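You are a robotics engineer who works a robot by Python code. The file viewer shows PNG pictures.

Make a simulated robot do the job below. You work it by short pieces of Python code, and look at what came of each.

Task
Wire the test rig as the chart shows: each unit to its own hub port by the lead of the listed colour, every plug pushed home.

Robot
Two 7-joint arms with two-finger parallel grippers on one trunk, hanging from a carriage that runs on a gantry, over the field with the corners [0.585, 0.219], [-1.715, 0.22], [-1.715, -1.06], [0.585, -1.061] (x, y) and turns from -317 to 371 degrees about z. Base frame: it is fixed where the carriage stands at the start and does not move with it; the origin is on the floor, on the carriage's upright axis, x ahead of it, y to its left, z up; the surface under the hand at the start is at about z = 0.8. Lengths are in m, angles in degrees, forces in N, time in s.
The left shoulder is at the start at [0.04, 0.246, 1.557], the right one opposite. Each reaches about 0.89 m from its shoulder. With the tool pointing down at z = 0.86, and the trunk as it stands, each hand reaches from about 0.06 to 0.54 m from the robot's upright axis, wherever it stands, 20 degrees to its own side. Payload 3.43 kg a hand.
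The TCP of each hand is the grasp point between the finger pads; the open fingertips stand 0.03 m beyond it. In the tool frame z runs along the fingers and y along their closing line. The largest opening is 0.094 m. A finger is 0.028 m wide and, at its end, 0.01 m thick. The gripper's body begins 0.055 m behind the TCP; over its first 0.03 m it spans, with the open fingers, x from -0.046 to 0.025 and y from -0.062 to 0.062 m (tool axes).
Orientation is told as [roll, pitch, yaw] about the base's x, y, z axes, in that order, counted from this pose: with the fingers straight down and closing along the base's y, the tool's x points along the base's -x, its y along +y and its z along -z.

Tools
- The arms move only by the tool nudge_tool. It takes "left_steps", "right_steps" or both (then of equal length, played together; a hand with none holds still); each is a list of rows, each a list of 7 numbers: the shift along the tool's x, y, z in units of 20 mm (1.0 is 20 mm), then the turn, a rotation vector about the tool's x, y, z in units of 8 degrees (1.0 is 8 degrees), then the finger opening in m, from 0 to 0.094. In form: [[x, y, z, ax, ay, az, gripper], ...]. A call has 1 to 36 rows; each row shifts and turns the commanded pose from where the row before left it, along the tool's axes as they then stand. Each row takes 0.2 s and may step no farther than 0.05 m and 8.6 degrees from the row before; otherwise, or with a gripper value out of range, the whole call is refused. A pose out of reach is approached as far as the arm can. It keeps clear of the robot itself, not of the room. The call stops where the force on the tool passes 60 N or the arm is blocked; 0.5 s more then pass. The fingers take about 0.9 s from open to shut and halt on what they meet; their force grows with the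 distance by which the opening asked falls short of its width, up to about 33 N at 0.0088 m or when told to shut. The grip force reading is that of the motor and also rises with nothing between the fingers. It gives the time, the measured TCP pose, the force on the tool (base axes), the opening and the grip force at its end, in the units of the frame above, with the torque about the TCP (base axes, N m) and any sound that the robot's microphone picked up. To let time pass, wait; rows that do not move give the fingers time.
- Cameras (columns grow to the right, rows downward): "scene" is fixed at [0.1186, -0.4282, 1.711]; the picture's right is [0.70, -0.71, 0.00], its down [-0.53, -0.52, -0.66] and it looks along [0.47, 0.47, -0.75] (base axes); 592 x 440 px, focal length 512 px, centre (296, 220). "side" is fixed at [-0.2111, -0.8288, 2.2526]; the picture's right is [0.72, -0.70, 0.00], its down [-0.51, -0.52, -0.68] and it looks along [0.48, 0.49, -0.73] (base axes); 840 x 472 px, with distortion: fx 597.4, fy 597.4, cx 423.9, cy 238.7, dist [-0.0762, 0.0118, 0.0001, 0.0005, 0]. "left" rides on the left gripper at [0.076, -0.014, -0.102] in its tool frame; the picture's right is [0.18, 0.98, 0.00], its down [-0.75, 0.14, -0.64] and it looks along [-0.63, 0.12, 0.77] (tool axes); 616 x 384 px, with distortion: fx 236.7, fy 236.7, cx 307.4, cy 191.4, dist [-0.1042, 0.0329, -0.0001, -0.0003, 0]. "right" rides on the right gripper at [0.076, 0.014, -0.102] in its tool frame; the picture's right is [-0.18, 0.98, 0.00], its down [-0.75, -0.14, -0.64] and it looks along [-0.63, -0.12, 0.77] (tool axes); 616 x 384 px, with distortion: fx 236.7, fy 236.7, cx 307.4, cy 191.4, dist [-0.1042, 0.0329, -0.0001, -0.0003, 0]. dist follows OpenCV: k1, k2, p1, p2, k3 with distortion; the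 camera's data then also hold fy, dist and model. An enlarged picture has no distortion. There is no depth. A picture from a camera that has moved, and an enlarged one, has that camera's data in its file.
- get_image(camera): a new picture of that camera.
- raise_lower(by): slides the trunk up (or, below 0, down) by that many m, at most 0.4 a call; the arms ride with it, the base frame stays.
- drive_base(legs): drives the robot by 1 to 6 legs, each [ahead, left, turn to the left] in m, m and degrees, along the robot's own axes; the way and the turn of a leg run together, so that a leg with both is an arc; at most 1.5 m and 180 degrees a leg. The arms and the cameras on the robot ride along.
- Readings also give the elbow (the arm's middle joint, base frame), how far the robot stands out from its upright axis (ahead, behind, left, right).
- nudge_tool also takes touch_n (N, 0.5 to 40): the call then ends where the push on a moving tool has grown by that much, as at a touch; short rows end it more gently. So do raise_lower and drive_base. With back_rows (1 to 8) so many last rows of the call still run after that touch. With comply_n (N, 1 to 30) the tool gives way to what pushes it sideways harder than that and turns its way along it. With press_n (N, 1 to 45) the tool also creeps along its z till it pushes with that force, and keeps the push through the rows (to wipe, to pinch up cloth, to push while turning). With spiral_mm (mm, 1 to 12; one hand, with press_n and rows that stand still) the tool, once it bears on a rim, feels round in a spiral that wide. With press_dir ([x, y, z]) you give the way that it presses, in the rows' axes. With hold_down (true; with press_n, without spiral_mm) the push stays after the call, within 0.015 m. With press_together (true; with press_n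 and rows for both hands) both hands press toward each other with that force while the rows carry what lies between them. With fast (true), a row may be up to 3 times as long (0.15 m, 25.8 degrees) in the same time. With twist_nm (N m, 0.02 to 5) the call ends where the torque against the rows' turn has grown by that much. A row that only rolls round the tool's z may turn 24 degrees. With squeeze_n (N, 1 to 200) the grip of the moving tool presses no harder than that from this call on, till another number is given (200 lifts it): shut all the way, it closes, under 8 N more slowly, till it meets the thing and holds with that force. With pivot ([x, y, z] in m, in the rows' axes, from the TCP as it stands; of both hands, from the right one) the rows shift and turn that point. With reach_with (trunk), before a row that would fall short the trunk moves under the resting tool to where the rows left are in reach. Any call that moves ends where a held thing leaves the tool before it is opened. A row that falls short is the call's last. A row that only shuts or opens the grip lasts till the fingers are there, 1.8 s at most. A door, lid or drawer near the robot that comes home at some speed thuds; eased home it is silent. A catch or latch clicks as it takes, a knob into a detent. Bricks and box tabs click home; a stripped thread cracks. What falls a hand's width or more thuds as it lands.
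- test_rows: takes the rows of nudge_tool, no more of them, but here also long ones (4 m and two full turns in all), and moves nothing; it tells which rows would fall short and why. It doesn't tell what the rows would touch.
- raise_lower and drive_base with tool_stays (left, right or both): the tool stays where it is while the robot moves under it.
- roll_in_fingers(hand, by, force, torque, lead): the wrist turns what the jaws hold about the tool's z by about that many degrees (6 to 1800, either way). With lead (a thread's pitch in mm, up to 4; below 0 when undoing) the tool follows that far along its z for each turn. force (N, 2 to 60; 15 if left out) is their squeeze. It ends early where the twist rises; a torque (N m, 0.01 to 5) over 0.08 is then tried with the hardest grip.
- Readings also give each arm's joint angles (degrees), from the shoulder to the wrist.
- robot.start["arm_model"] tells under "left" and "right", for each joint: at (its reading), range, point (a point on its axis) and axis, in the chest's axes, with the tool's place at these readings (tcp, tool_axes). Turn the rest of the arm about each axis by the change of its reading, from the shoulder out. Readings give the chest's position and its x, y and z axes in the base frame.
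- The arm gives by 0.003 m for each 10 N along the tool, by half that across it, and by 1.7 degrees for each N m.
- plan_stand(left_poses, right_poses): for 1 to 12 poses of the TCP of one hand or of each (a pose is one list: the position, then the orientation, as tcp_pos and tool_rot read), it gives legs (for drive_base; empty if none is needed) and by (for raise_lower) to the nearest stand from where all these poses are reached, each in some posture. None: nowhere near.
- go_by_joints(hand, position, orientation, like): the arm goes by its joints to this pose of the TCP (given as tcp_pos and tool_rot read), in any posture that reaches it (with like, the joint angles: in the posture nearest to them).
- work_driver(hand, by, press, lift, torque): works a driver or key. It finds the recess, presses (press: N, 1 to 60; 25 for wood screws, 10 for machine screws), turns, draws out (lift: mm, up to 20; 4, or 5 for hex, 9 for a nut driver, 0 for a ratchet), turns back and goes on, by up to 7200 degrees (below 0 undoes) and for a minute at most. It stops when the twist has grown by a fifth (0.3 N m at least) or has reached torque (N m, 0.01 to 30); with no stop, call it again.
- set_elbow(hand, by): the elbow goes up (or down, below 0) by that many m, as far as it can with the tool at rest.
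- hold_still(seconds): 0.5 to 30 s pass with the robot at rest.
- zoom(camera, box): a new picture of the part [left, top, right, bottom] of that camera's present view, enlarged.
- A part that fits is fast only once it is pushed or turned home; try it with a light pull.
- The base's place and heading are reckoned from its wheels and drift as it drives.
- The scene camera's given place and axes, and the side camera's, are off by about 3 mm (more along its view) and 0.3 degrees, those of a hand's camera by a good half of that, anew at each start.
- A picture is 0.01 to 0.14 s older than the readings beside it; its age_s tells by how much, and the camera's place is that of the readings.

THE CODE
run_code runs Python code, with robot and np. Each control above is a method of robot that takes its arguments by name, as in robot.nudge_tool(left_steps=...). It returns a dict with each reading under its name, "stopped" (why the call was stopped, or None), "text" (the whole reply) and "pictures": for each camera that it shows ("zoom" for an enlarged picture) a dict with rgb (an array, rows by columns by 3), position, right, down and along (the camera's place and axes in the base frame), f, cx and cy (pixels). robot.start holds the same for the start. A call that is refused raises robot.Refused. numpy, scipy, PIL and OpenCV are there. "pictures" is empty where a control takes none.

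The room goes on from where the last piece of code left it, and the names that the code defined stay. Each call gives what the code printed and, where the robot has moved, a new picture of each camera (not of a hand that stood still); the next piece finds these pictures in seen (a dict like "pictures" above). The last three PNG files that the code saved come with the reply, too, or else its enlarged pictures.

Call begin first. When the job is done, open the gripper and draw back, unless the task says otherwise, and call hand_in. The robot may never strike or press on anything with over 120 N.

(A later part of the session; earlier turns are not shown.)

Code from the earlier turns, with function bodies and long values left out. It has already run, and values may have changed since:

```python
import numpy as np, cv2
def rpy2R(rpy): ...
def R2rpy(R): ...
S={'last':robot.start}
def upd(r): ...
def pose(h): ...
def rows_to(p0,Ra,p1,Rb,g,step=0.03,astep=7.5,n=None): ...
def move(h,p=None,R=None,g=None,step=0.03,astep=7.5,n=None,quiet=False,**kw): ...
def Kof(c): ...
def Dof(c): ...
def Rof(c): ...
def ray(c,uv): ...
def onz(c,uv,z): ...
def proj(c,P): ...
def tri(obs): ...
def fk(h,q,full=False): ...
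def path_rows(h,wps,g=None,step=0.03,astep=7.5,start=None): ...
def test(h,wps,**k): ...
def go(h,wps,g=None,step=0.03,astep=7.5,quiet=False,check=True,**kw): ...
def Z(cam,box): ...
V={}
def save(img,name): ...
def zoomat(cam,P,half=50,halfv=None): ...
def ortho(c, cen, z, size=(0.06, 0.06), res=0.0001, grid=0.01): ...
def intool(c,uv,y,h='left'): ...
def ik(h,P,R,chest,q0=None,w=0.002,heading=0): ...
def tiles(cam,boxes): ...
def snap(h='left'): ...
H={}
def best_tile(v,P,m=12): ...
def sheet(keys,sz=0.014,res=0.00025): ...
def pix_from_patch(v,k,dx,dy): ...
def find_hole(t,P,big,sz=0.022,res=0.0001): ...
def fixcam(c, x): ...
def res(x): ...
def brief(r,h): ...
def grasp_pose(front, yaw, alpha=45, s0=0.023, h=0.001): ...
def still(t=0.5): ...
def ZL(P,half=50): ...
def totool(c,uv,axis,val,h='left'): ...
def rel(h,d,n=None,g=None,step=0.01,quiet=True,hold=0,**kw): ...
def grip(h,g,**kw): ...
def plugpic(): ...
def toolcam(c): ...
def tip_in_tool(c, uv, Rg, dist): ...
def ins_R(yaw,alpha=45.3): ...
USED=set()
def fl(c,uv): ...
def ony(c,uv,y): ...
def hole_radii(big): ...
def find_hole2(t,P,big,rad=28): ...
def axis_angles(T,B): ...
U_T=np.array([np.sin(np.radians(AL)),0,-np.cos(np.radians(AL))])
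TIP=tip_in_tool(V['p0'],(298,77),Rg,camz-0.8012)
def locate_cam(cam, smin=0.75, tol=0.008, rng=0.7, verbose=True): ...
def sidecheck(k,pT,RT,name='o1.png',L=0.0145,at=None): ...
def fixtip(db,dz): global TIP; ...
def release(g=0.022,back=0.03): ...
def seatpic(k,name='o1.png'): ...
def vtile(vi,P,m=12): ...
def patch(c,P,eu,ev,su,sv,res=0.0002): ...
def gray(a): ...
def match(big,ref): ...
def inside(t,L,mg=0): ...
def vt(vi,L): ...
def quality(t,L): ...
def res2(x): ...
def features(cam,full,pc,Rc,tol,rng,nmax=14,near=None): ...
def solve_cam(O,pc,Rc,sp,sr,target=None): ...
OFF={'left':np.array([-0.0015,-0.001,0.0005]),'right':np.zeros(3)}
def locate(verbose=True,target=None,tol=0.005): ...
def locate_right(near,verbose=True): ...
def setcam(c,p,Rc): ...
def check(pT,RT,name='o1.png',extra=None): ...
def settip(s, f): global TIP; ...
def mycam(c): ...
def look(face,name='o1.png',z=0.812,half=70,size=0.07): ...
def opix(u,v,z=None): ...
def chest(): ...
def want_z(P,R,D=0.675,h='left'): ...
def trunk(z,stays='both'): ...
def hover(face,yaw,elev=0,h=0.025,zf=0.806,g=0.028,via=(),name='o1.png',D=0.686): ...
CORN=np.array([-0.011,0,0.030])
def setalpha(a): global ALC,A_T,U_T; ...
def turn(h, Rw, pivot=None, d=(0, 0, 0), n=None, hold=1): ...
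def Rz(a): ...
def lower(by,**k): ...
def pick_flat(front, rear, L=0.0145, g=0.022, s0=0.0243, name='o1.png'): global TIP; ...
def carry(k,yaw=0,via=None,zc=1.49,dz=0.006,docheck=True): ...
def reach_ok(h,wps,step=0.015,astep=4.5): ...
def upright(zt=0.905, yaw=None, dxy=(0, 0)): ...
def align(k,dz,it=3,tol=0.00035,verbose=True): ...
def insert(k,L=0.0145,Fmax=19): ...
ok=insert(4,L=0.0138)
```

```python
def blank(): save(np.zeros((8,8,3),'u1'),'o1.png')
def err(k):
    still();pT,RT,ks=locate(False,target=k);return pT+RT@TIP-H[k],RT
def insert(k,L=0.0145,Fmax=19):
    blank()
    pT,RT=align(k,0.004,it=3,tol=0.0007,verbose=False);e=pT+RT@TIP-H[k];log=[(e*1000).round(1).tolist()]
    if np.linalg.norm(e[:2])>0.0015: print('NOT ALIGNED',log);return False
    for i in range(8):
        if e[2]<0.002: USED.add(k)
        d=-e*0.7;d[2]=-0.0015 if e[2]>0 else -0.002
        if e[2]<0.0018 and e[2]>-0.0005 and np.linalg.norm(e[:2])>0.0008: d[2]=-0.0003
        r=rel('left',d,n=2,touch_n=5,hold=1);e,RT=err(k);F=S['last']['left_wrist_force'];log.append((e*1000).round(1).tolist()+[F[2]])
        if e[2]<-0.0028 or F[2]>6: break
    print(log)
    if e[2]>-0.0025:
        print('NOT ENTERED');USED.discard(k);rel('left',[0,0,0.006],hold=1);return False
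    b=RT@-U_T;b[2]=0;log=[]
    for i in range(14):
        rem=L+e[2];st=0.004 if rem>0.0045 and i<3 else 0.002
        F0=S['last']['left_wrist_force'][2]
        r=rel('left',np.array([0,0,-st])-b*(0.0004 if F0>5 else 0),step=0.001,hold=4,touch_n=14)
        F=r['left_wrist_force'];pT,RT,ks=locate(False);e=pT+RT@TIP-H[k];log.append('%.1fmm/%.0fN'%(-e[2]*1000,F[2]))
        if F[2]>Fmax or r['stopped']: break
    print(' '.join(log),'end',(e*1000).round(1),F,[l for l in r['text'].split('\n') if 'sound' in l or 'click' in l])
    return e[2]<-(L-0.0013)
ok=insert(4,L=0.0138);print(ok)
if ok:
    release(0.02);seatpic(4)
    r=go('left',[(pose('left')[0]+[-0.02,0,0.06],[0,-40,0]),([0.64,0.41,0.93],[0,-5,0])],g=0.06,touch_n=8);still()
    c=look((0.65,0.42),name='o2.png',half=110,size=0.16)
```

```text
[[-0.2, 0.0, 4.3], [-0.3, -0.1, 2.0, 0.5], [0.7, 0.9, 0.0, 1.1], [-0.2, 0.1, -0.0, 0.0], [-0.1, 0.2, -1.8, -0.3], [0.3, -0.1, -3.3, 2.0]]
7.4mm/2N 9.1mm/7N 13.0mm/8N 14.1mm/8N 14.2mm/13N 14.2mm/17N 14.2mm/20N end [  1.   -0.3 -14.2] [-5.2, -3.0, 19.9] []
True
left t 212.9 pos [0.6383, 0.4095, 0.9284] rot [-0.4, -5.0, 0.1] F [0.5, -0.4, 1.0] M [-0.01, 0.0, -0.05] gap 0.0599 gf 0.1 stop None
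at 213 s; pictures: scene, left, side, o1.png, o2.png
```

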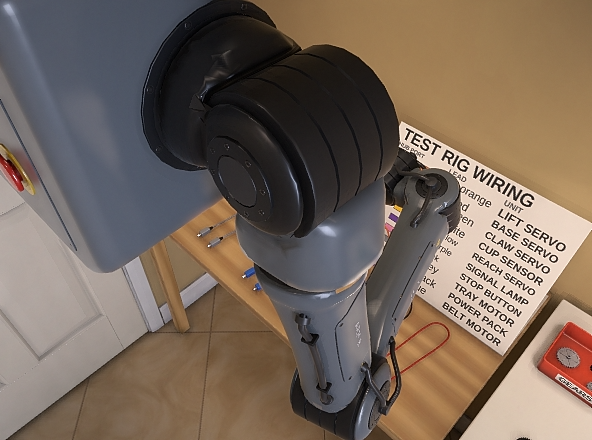

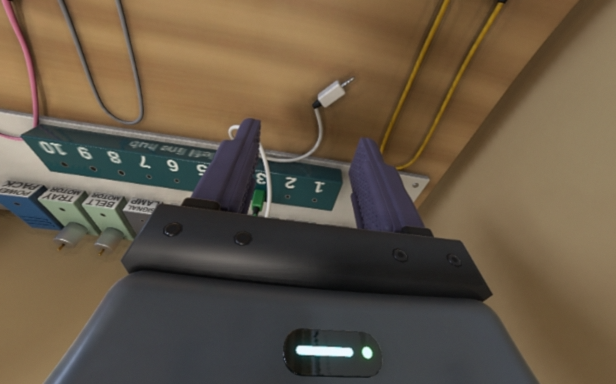

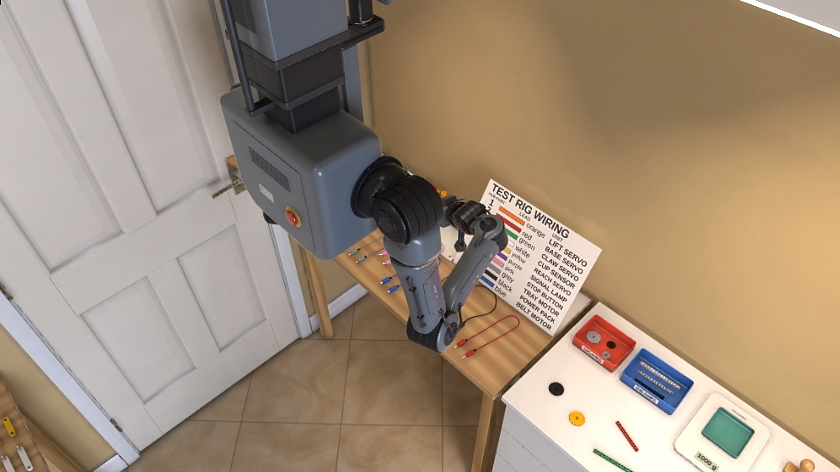

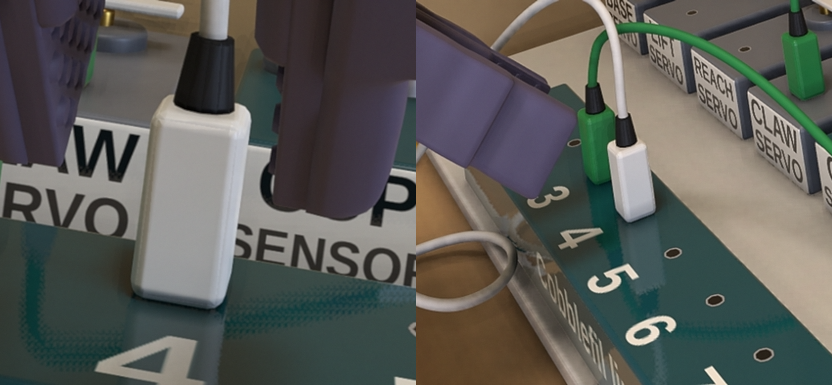

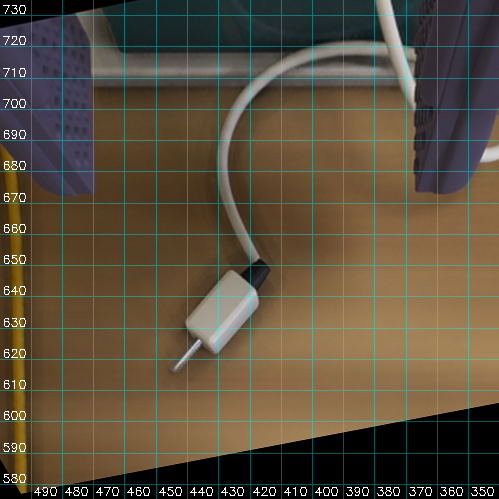

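```python
def relay(F,B,newface,newyaw,a=8,g=0.03,lift=0.006,via=(),zg=0.8035):
    b=B-F;b[2]=0;yaw=np.degrees(np.arctan2(b[1],b[0]));print('len %.1f yaw %.1f'%(np.linalg.norm(b)*1000,yaw),F);b/=np.linalg.norm(b)
    R=rpy2R([0,a,yaw]);C=F+b*0.026;C[2]=zg;P=C-R@CORN
    trunk(min(1.53,want_z(P,R,0.67)))
    go('left',list(via)+[(P+[0,0,0.03],R)],g=g,step=0.02,astep=6,quiet=True)
    r=go('left',[(P,R)],step=0.004,touch_n=4,quiet=True)
    r=grip('left',0.0)
    if not 0.009<r['left_finger_gap']<0.0175: raise RuntimeError('bad grip')
    R2=rpy2R([0,a,newyaw]);b2=np.array([np.cos(np.radians(newyaw)),np.sin(np.radians(newyaw)),0])
    P2=np.array([newface[0],newface[1],zg])+b2*0.026-R2@CORN
    r=go('left',[(P+[0,0,lift],R),(P2+[0,0,lift],R2)],step=0.01,astep=4,touch_n=5)
    if r['stopped']: raise RuntimeError('pull')
    go('left',[(P2,R2)],step=0.003,touch_n=3,quiet=True)
    grip('left',0.026);rel('left',[0,0,0.035],step=0.01)
relay(opix(201,339),opix(245,281),(0.555,0.40),-10)
c=hover((0.555,0.40),-10,h=0.026,g=0.026)
```

```text
len 23.3 yaw -37.2 [0.6265 0.4357 0.812 ]
trunk [0.2726, -0.0001, 1.5302] None
left t 219.6 pos [0.6428, 0.4237, 0.8352] rot [0.1, 7.7, -37.0] F [-0.5, 0.5, 0.5] M [0.0, 0.02, 0.0] gap 0.0108 gf 33.1 stop None
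left t 223.4 pos [0.5739, 0.3973, 0.8429] rot [0.0, 8.0, -9.9] F [0.1, 0.0, 0.2] M [-0.03, -0.03, 0.01] gap 0.0108 gf 33.6 stop None
left t 224.7 pos [0.5757, 0.3947, 0.8348] rot [0.0, 7.9, -10.0] F [0.3, 0.0, -0.2] M [0.02, -0.03, -0.01] gap 0.0108 gf 33.2 stop stopped in row 3 (left hand): the force on the tool changed by as much as was asked; the commanded pose now lies on the row's line, as far along as the tool got
   >> stopped in row 3 (left hand): the force on the tool changed by as much as was asked; the commanded pose now lies on the row's line, as far along as the tool got
left t 225.7 pos [0.5734, 0.3967, 0.8351] rot [0.0, 7.9, -10.0] F [-0.1, 0.7, -0.6] M [0.0, 0.03, -0.01] gap 0.0258 gf 0.0 stop None
left t 229.4 pos [0.592, 0.394, 0.8572] rot [0.4, 45.3, -9.8] F [-0.6, 0.5, -0.3] M [-0.01, 0.01, 0.01] gap 0.0258 gf 0.1 stop None
[23.6, 13.1, -0.8, 26.6, -21.3, -94.4, 2.4] [0.4706, 0.3221, 1.2409] [0.2726, -0.0002, 1.5302]
at 230 s; pictures: scene, left, side, o1.png
```

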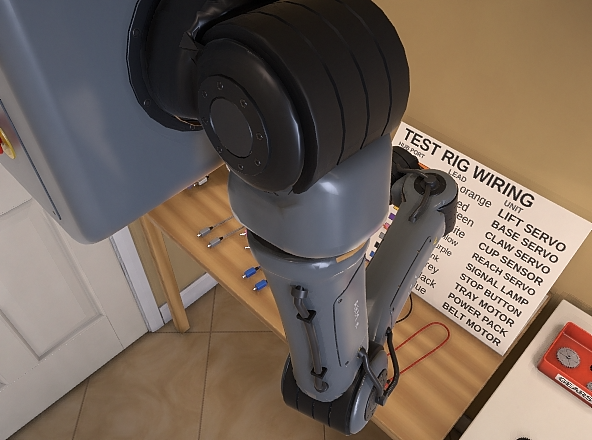

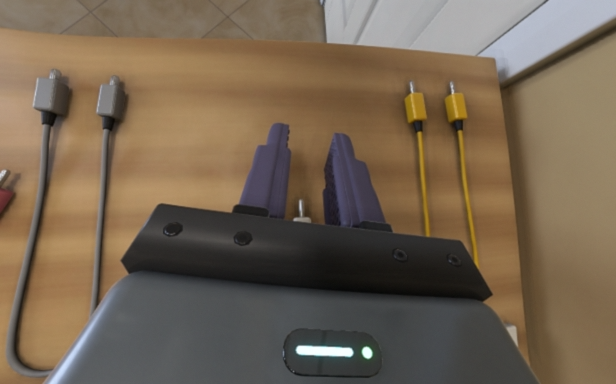

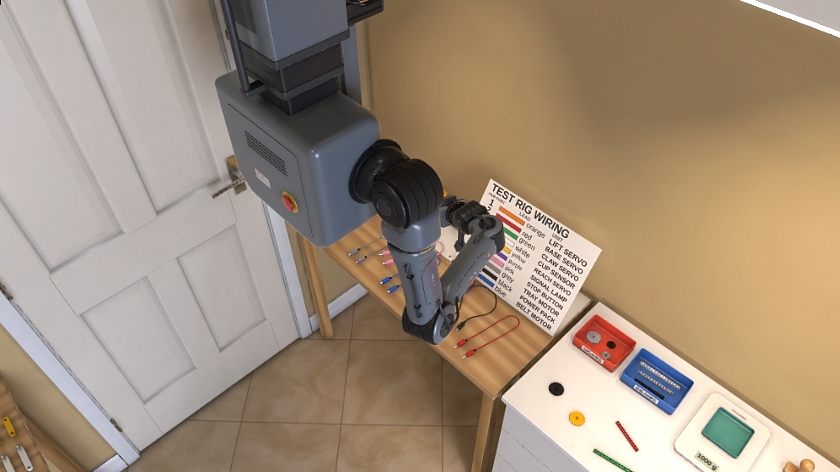

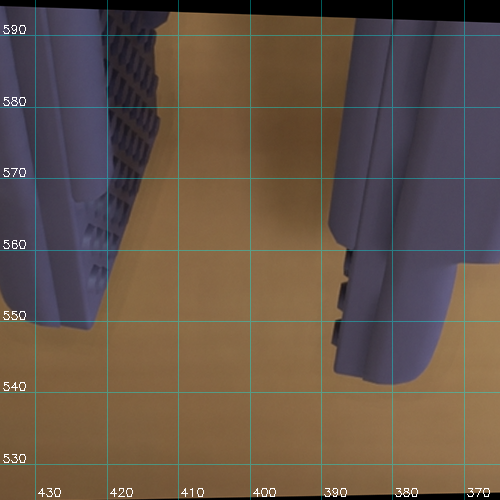

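```python
d=zoomat('right',[0.68,0.39,0.85],70);save(d['rgb'][::-1,::-1],'o1.png');V['side_l']=d;V['side_lp']=pose('left')
print(pose('right'))
```

```text
(array([0.6588, 0.0014, 1.0824]), array([[-0.1734, -0.9528,  0.2494],
       [-0.5467,  0.3037,  0.7803],
       [-0.8192, -0.001 , -0.5736]]))
at 230 s; pictures: o1.png
```

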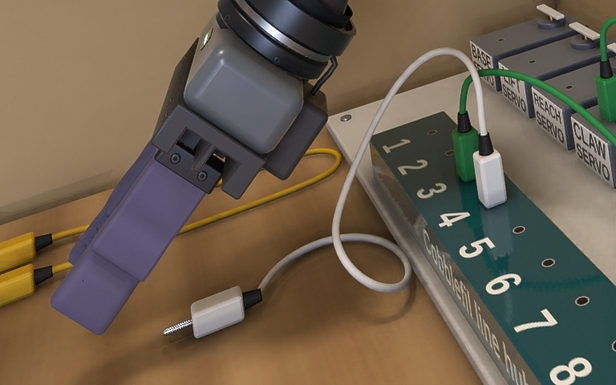

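```python
pn,Rn=locate_right(H[5]);d=setcam(d,pn,Rn)
for n,uv,y in [('block near low',(280,179),-0.025),('block near back',(327,118),-0.025),('rail low',(238,199),-0.057),('rail back',(264,158),-0.057),('finger low',(103,336),-0.023),('finger up',(51,303),-0.023)]:
    print(n,totool(d,fl(d,uv),1,y))
r=go('left',[([0.60,0.40,0.89],[0,15,-10]),([0.63,0.40,0.885],[0,15,-5])],g=0.04);still()
c=look((0.62,0.39));b1=c
d2=setcam(zoomat('right',[0.63,0.39,0.81],50),pn,Rn);save(d2['rgb'][::-1,::-1],'o2.png')
```

```text
right marks 14 res 0.6 [-3.6 -3.5 -0.7]
block near low [-0.0397 -0.025  -0.0593]
block near back [-0.0418 -0.025  -0.0927]
rail low [-0.0208 -0.057  -0.0548]
rail back [-0.0198 -0.057  -0.074 ]
finger low [-0.014  -0.023   0.0338]
finger up [ 0.0141 -0.023   0.0334]
left t 231.7 pos [0.6295, 0.4007, 0.8852] rot [-0.3, 15.1, -5.2] F [-0.2, -0.5, 1.3] M [0.02, 0.01, -0.02] gap 0.0399 gf 0.0 stop None
at 232 s; pictures: scene, left, side, o1.png, o2.png
```

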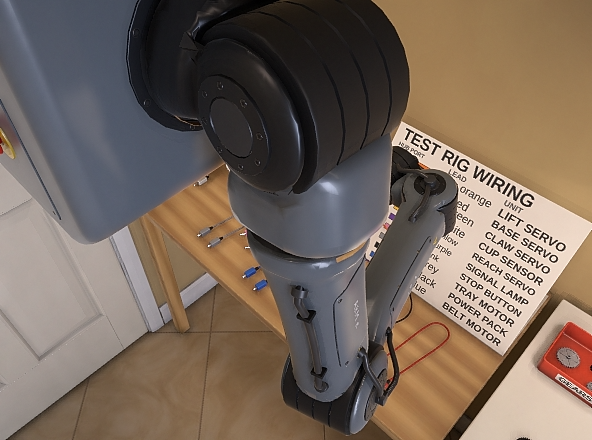

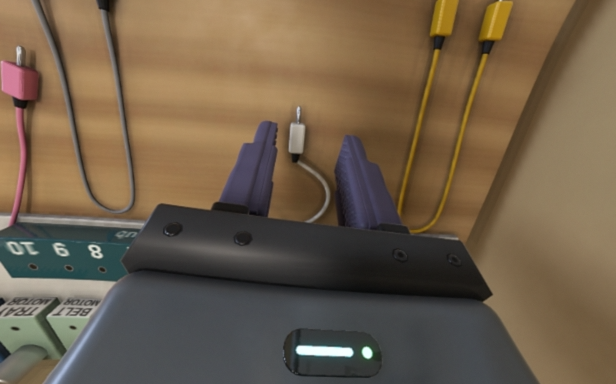

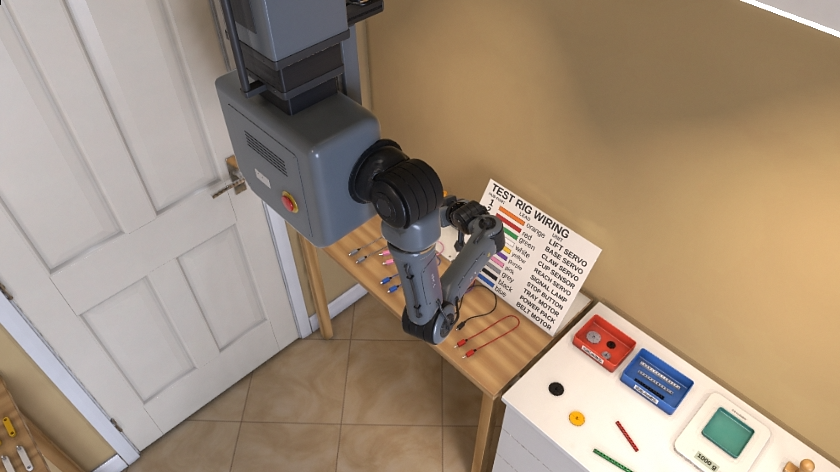

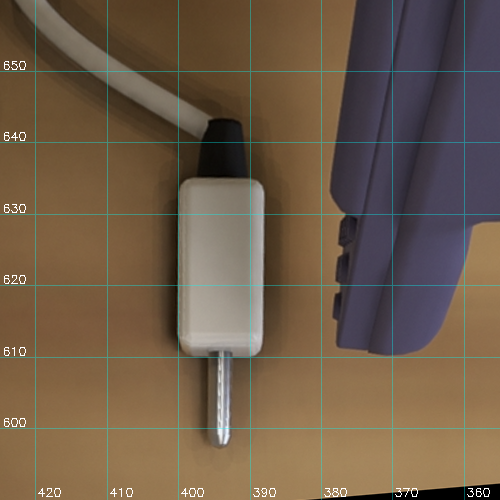

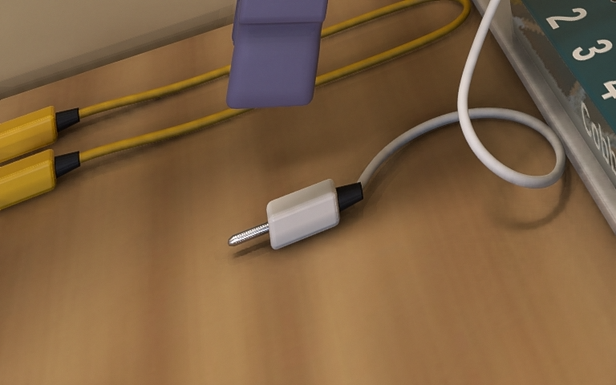

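```python
c=hover((0.6115,0.394),-1,elev=4.3,h=0.024,g=0.024)
d=zoomat('right',[0.70,0.39,0.85],70);save(d['rgb'][::-1,::-1],'o2.png')
```

```text
trunk [0.2708, 0.0002, 1.4879] None
left t 235.1 pos [0.6476, 0.3943, 0.856] rot [0.0, 41.1, -1.0] F [0.1, 0.5, 0.1] M [0.01, -0.01, -0.01] gap 0.0244 gf 0.1 stop None
[28.8, 13.6, 8.4, 27.5, -27.5, -98.6, 10.8] [0.4948, 0.3321, 1.2145] [0.2716, 0.0002, 1.4883]
at 236 s; pictures: scene, left, side, o1.png, o2.png
```

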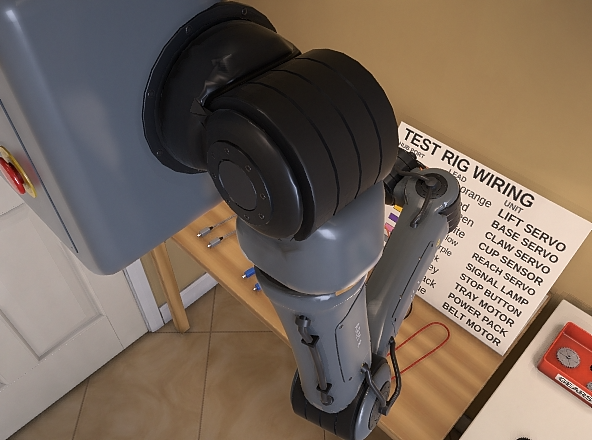

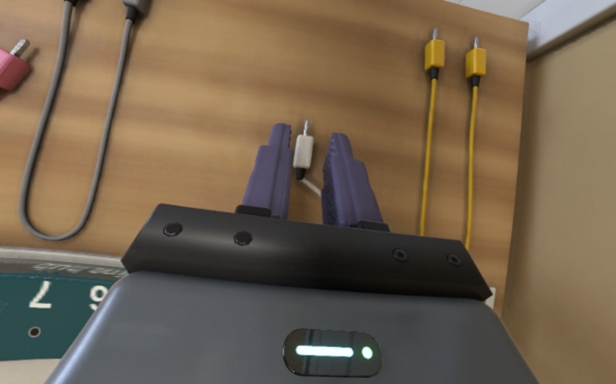

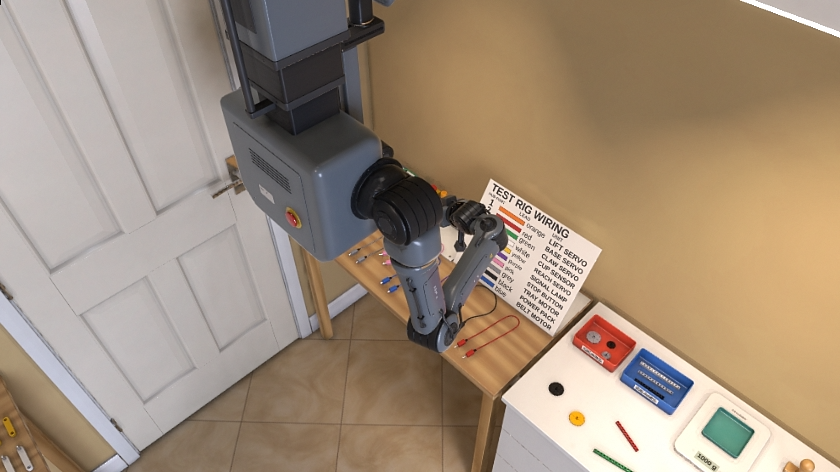

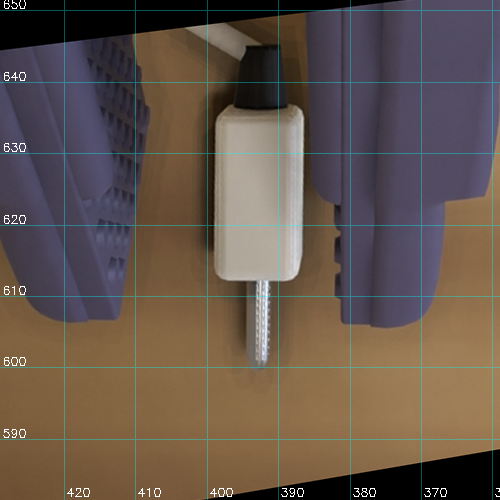

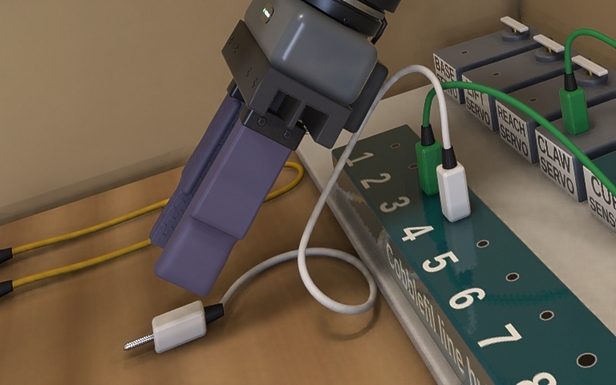

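```python
r=pick_flat((257,280),(259,110),g=0.022,L=0.014)
lower(0.04);still()
d=zoomat('right',[0.70,0.39,0.85],70);save(np.hstack([V['p0im'],plugpic()['rgb'][::-1,::-1][:,150:-150],d['rgb'][::-1,::-1]]),'o1.png')
```

```text
len 23.8 yaw -0.7
touch True corner [0.637  0.3942 0.8017] [0.6, 0.3, 0.1]
left t 242.0 pos [0.6469, 0.3945, 0.8315] rot [0.3, 41.1, -0.7] F [0.7, -0.4, -0.3] M [-0.02, 0.0, 0.01] gap 0.0108 gf 32.9 stop None
alpha 41.1
at 244 s; pictures: scene, right, left, side, o1.png
```

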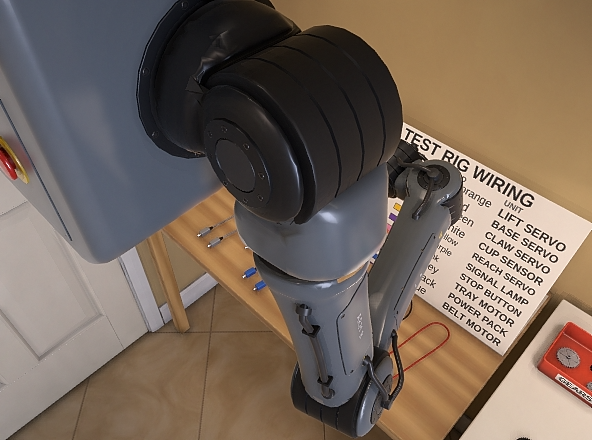

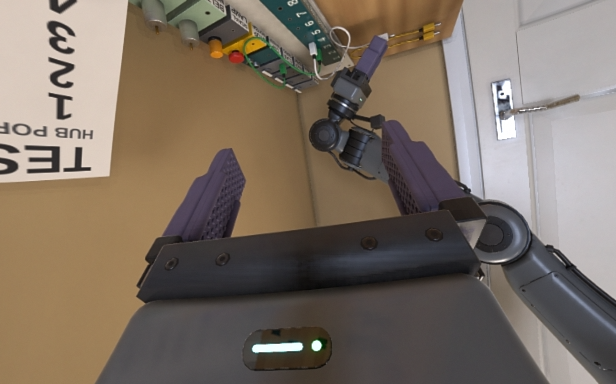

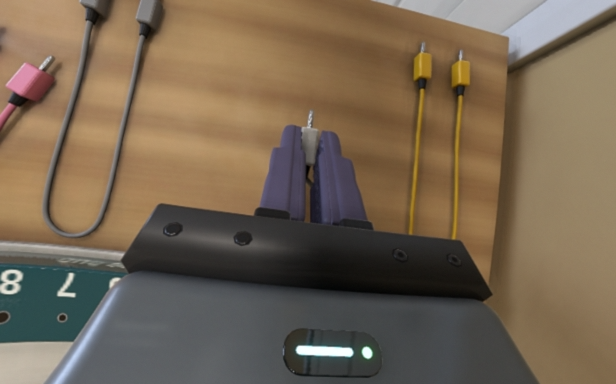

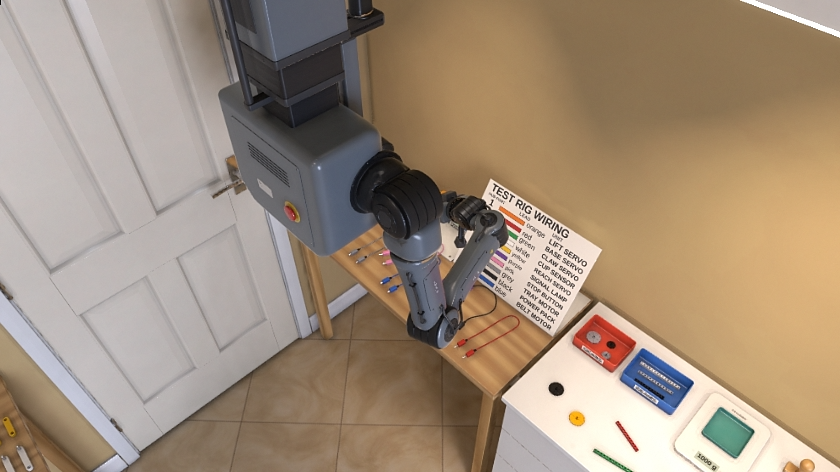

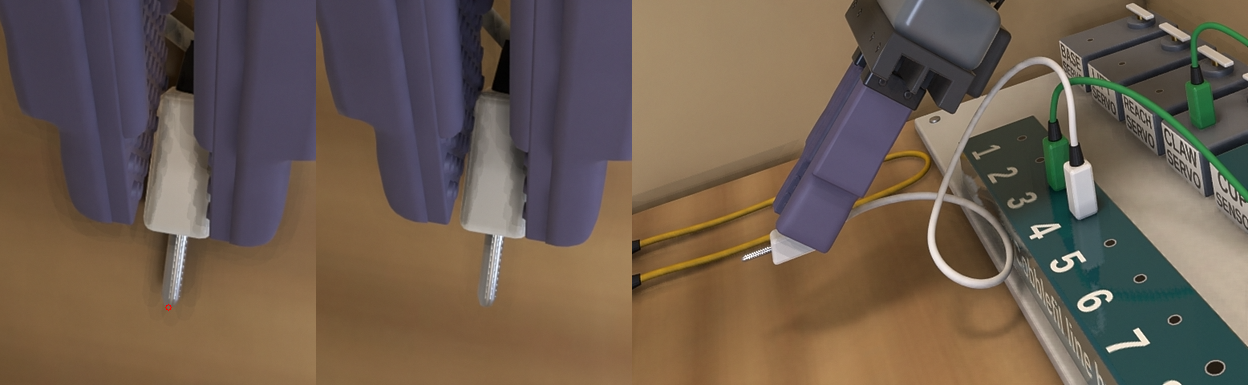

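```python
def tipgo(pts,**kw):
    # pts: list of (tip position in map, yaw)
    wps=[]
    for P,yaw in pts:
        Ri=rpy2R([0,ALC-90,yaw]);wps.append((np.array(P)-Ri@TIP-OFF['left'],Ri))
    return go('left',wps,**{**dict(step=0.015,astep=4,touch_n=6),**kw})
lower(0.02)
upright(0.95,0,(0.0,0.0))
r=tipgo([([0.76,0.37,0.93],0),([0.843,0.325,0.91],5),([0.845,0.321,0.875],8)]);print(r['left_joint angles'])
still();pT,RT,ks=locate();check(pT,RT)
```

```text
left t 249.8 pos [0.6467, 0.3925, 0.9493] rot [0.2, -48.7, -0.2] F [1.0, 0.2, -0.1] M [0.02, 0.04, 0.02] gap 0.0108 gf 32.7 stop None
left t 259.4 pos [0.8229, 0.3192, 0.9243] rot [0.2, -49.2, 8.1] F [-0.7, 0.1, -0.2] M [-0.01, -0.01, -0.02] gap 0.0108 gf 32.7 stop None
[1.1, -0.1, 8.3, 71.5, -0.1, -23.4, -0.5]
  marks ['cup', 'Lcup', 'stop', 'Lclaw', 'Lreach', 'lift', 'Llift'] res 0.4 shift [-2.  -0.1  0.7]
  right marks 14 res 0.6 [-3.6 -3.6 -1.1]
at 260 s; pictures: scene, right, left, side, o1.png
```

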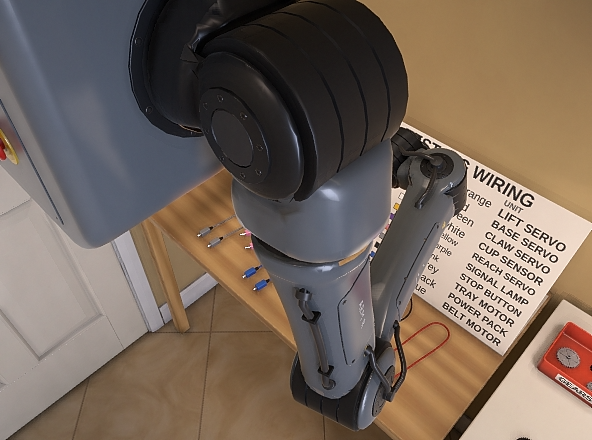

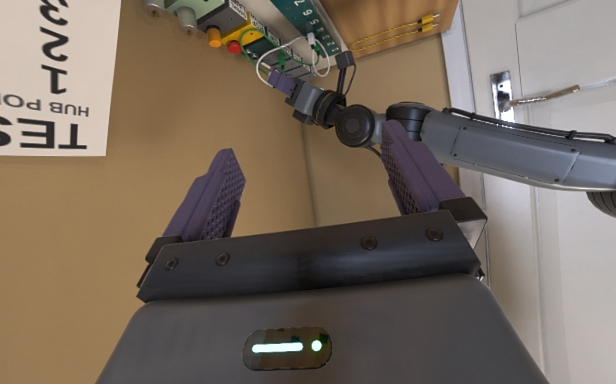

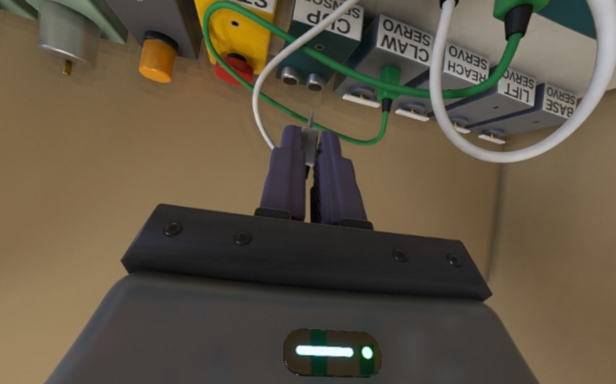

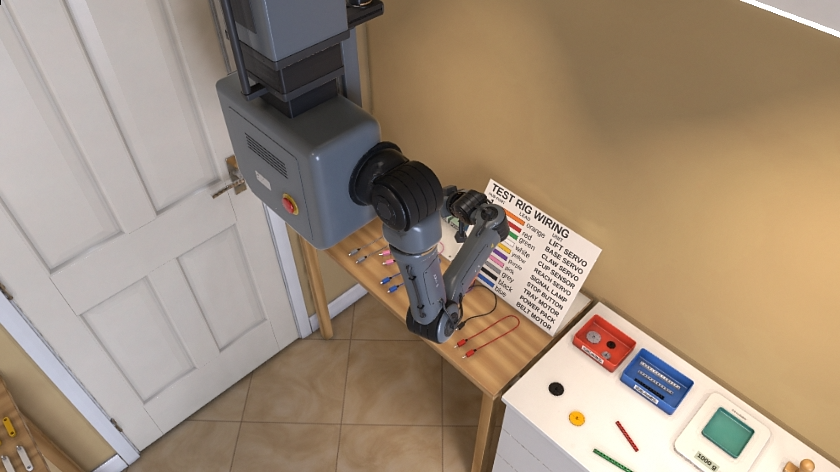

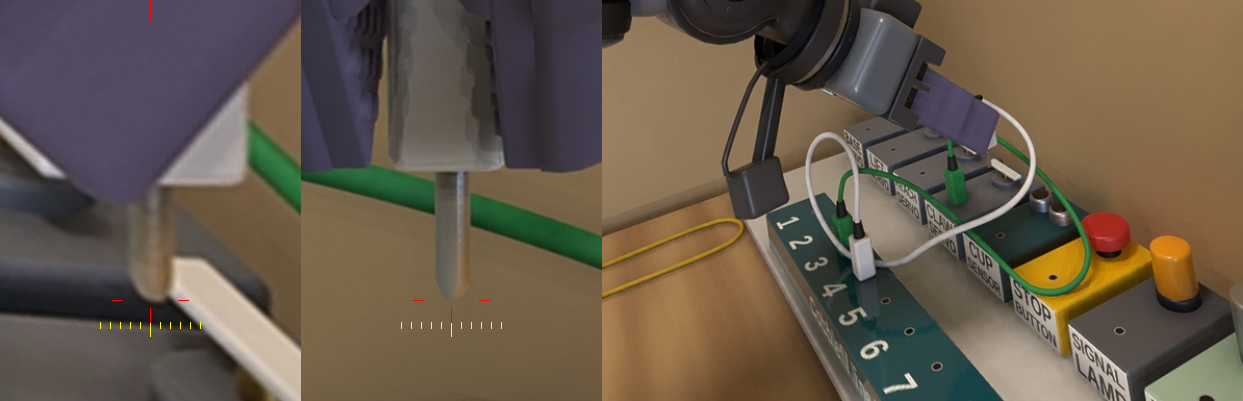

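```python
settip((152,301),(453,298))
r=tipgo([(H['cup']+[0,0,0.035],28),(H['cup']+[0,0,0.008],28)],step=0.008)
pT,RT=align('cup',0.005,it=1,tol=0.0007)
a=Z('left',[200,20,430,165]);e=zoomat('right',H['cup']+[-0.03,0,0.02],65)
save(np.hstack([a['rgb'][::-1,::-1],e['rgb'][::-1,::-1]]),'o1.png')
```

```text
tip change [ 0.1 -0.2  0.1] miss 0.15 TIP [ 0.021  -0.0004  0.0514]
left t 262.5 pos [0.8231, 0.3115, 0.8898] rot [-0.1, -48.7, 27.8] F [0.1, 0.2, 0.6] M [-0.02, 0.02, -0.02] gap 0.0108 gf 33.0 stop None
  err [-1.52  0.23  2.75] 10
  err [-0.05  0.23 -0.22] 10
at 264 s; pictures: scene, left, side, o1.png
```

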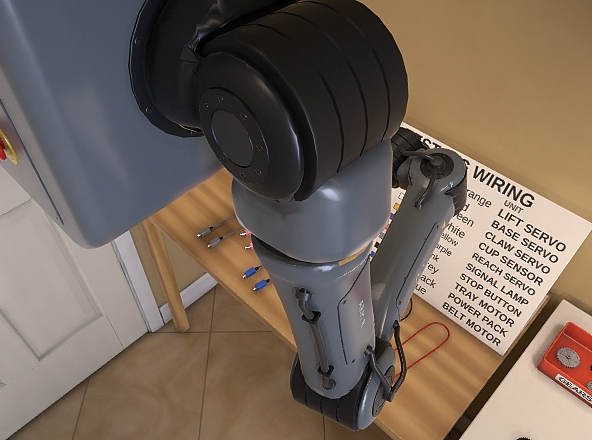

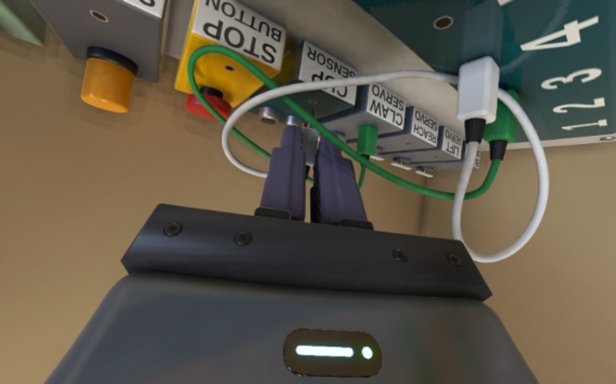

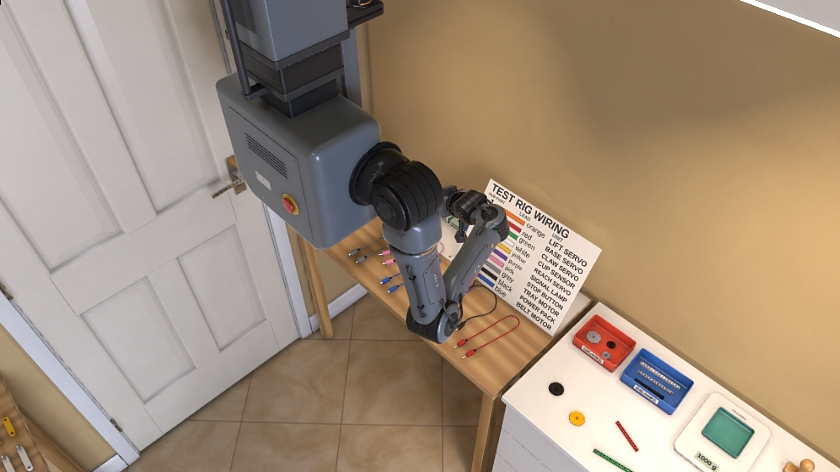

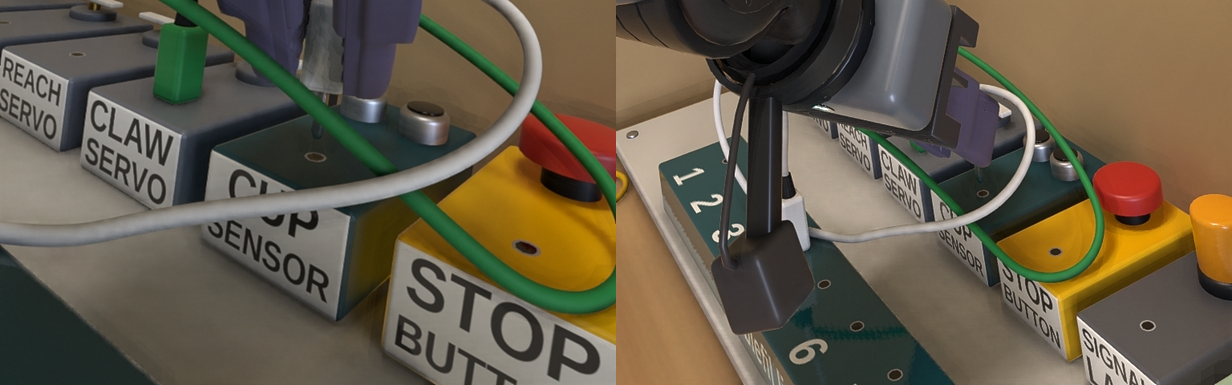

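```python
ok=insert('cup',L=0.014);print(ok)
if ok:
    release(0.02);seatpic('cup')
    r=go('left',[(pose('left')[0]+[-0.01,-0.005,0.07],[0,-45,28]),([0.74,0.28,0.99],[0,-15,0])],g=0.06,touch_n=8);still()
    c=mycam(Z('left',[130,0,490,200]));save(c['rgb'][::-1,::-1],'o2.png')
```

```text
[[-0.2, 0.2, 4.7], [0.1, 0.2, 2.8, -0.6], [-0.1, 0.0, 1.5, 0.1], [0.4, -1.0, -0.4, -0.1], [0.4, 0.5, -0.5, 0.1], [0.1, -0.1, -2.3, 0.1], [0.1, -0.1, -3.7, 1.3]]
7.8mm/3N 10.0mm/10N 12.1mm/8N 13.5mm/8N 14.3mm/9N 14.4mm/14N 14.4mm/19N 14.4mm/23N end [  0.6   0.  -14.4] [-5.8, -1.2, 22.9] []
True
left t 296.3 pos [0.7405, 0.28, 0.9921] rot [-0.1, -14.8, 0.1] F [-0.7, 0.2, 1.2] M [0.0, -0.02, -0.01] gap 0.06 gf 0.1 stop None
at 297 s; pictures: scene, left, side, o1.png, o2.png
```

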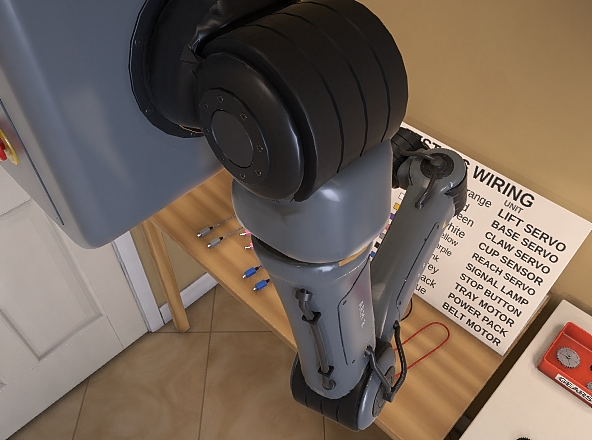

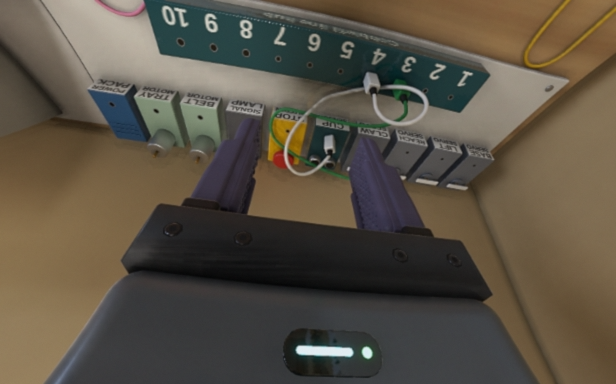

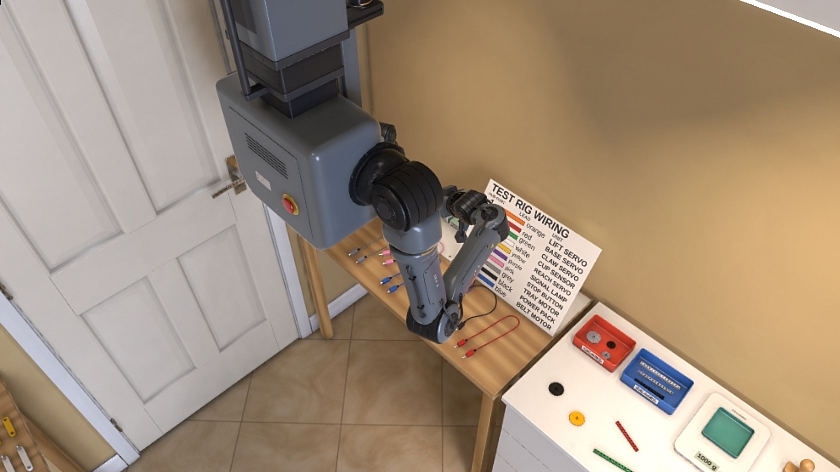

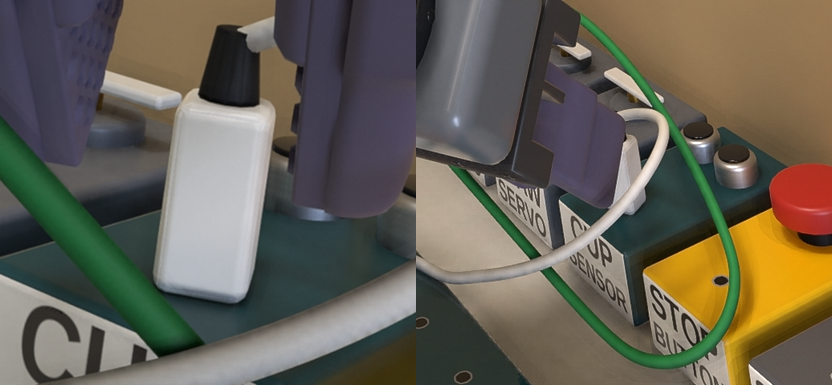

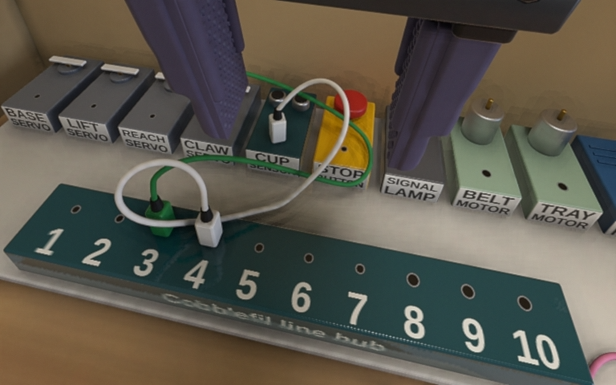

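```python
r=go('right',[([0.68,-0.10,1.06],[0,-52,74])]);print(r['right_joint angles'])
s0_=V['scene0']
save(ortho(s0_,(0.62,0.02),0.806,(0.32,0.64),0.0007,0.05),'o2.png')
r=go('left',[([0.64,0.20,0.95],[0,-5,-10]),([0.60,0.16,0.91],[0,0,-15])],g=0.07);still()
c=look((0.60,0.15),half=110,size=0.16)
```

```text
right t 298.1 pos [0.6802, -0.0994, 1.0616] rot [0.2, -52.3, 73.7] F [0.1, -0.2, -0.4] M [-0.01, -0.02, 0.01] gap 0.0938 gf 0.0 stop None
[0.1, 20.8, -8.7, 98.5, -70.7, -20.6, 14.5]
left t 300.1 pos [0.5972, 0.1621, 0.91] rot [0.2, -0.3, -15.2] F [-0.2, -0.2, 0.8] M [0.02, 0.02, 0.0] gap 0.0699 gf 0.2 stop None
at 301 s; pictures: scene, right, left, side, o2.png, o1.png
```

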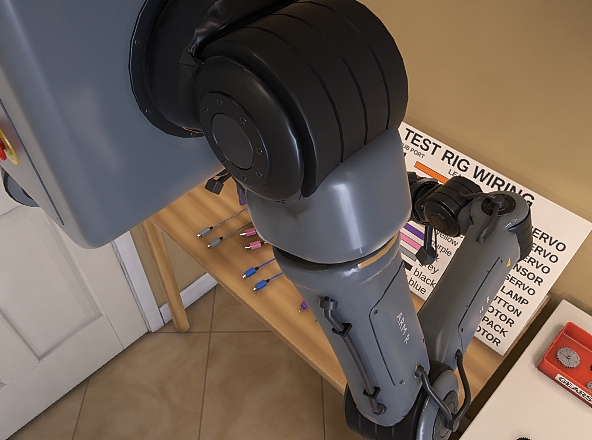

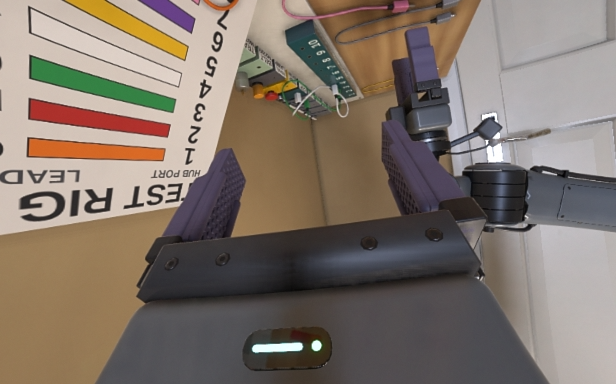

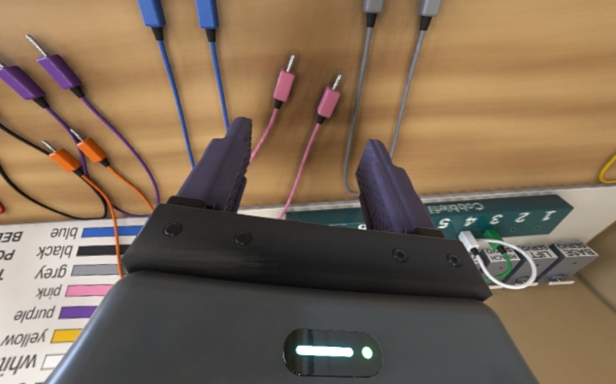

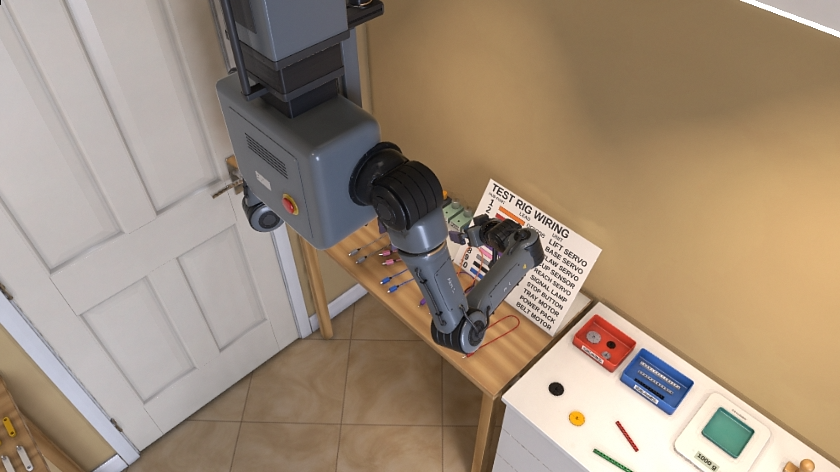

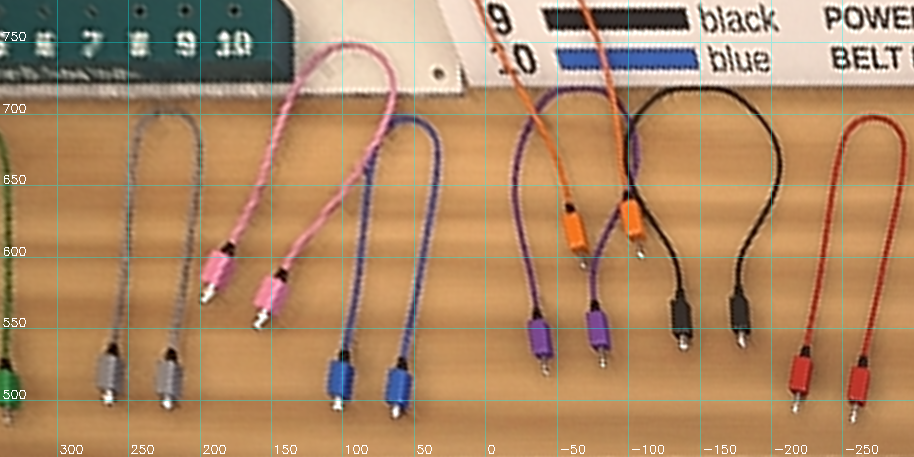

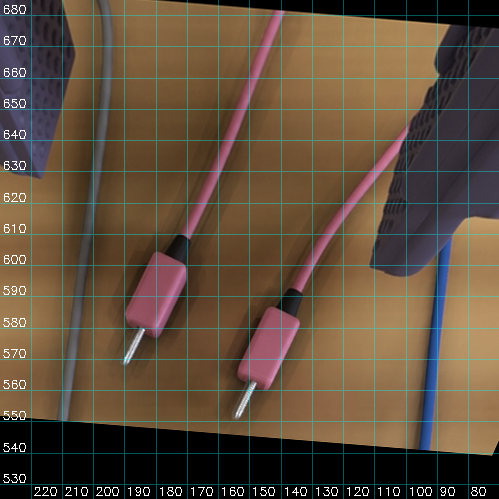

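```python
c=hover((0.5805,0.184),-24,h=0.025,g=0.026,via=[([0.60,0.175,0.885],[0,15,-22])])
```

```text
trunk [0.2718, 0.001, 1.5104] None
left t 304.6 pos [0.6154, 0.1704, 0.8547] rot [0.1, 45.8, -23.8] F [0.8, -0.2, -0.4] M [-0.05, -0.01, 0.01] gap 0.0257 gf 0.0 stop None
[26.4, -8.9, -26.0, 24.9, 31.6, -99.6, -31.9] [0.4838, 0.1807, 1.2223] [0.2731, -0.0005, 1.5085]
at 305 s; pictures: scene, left, side, o1.png
```

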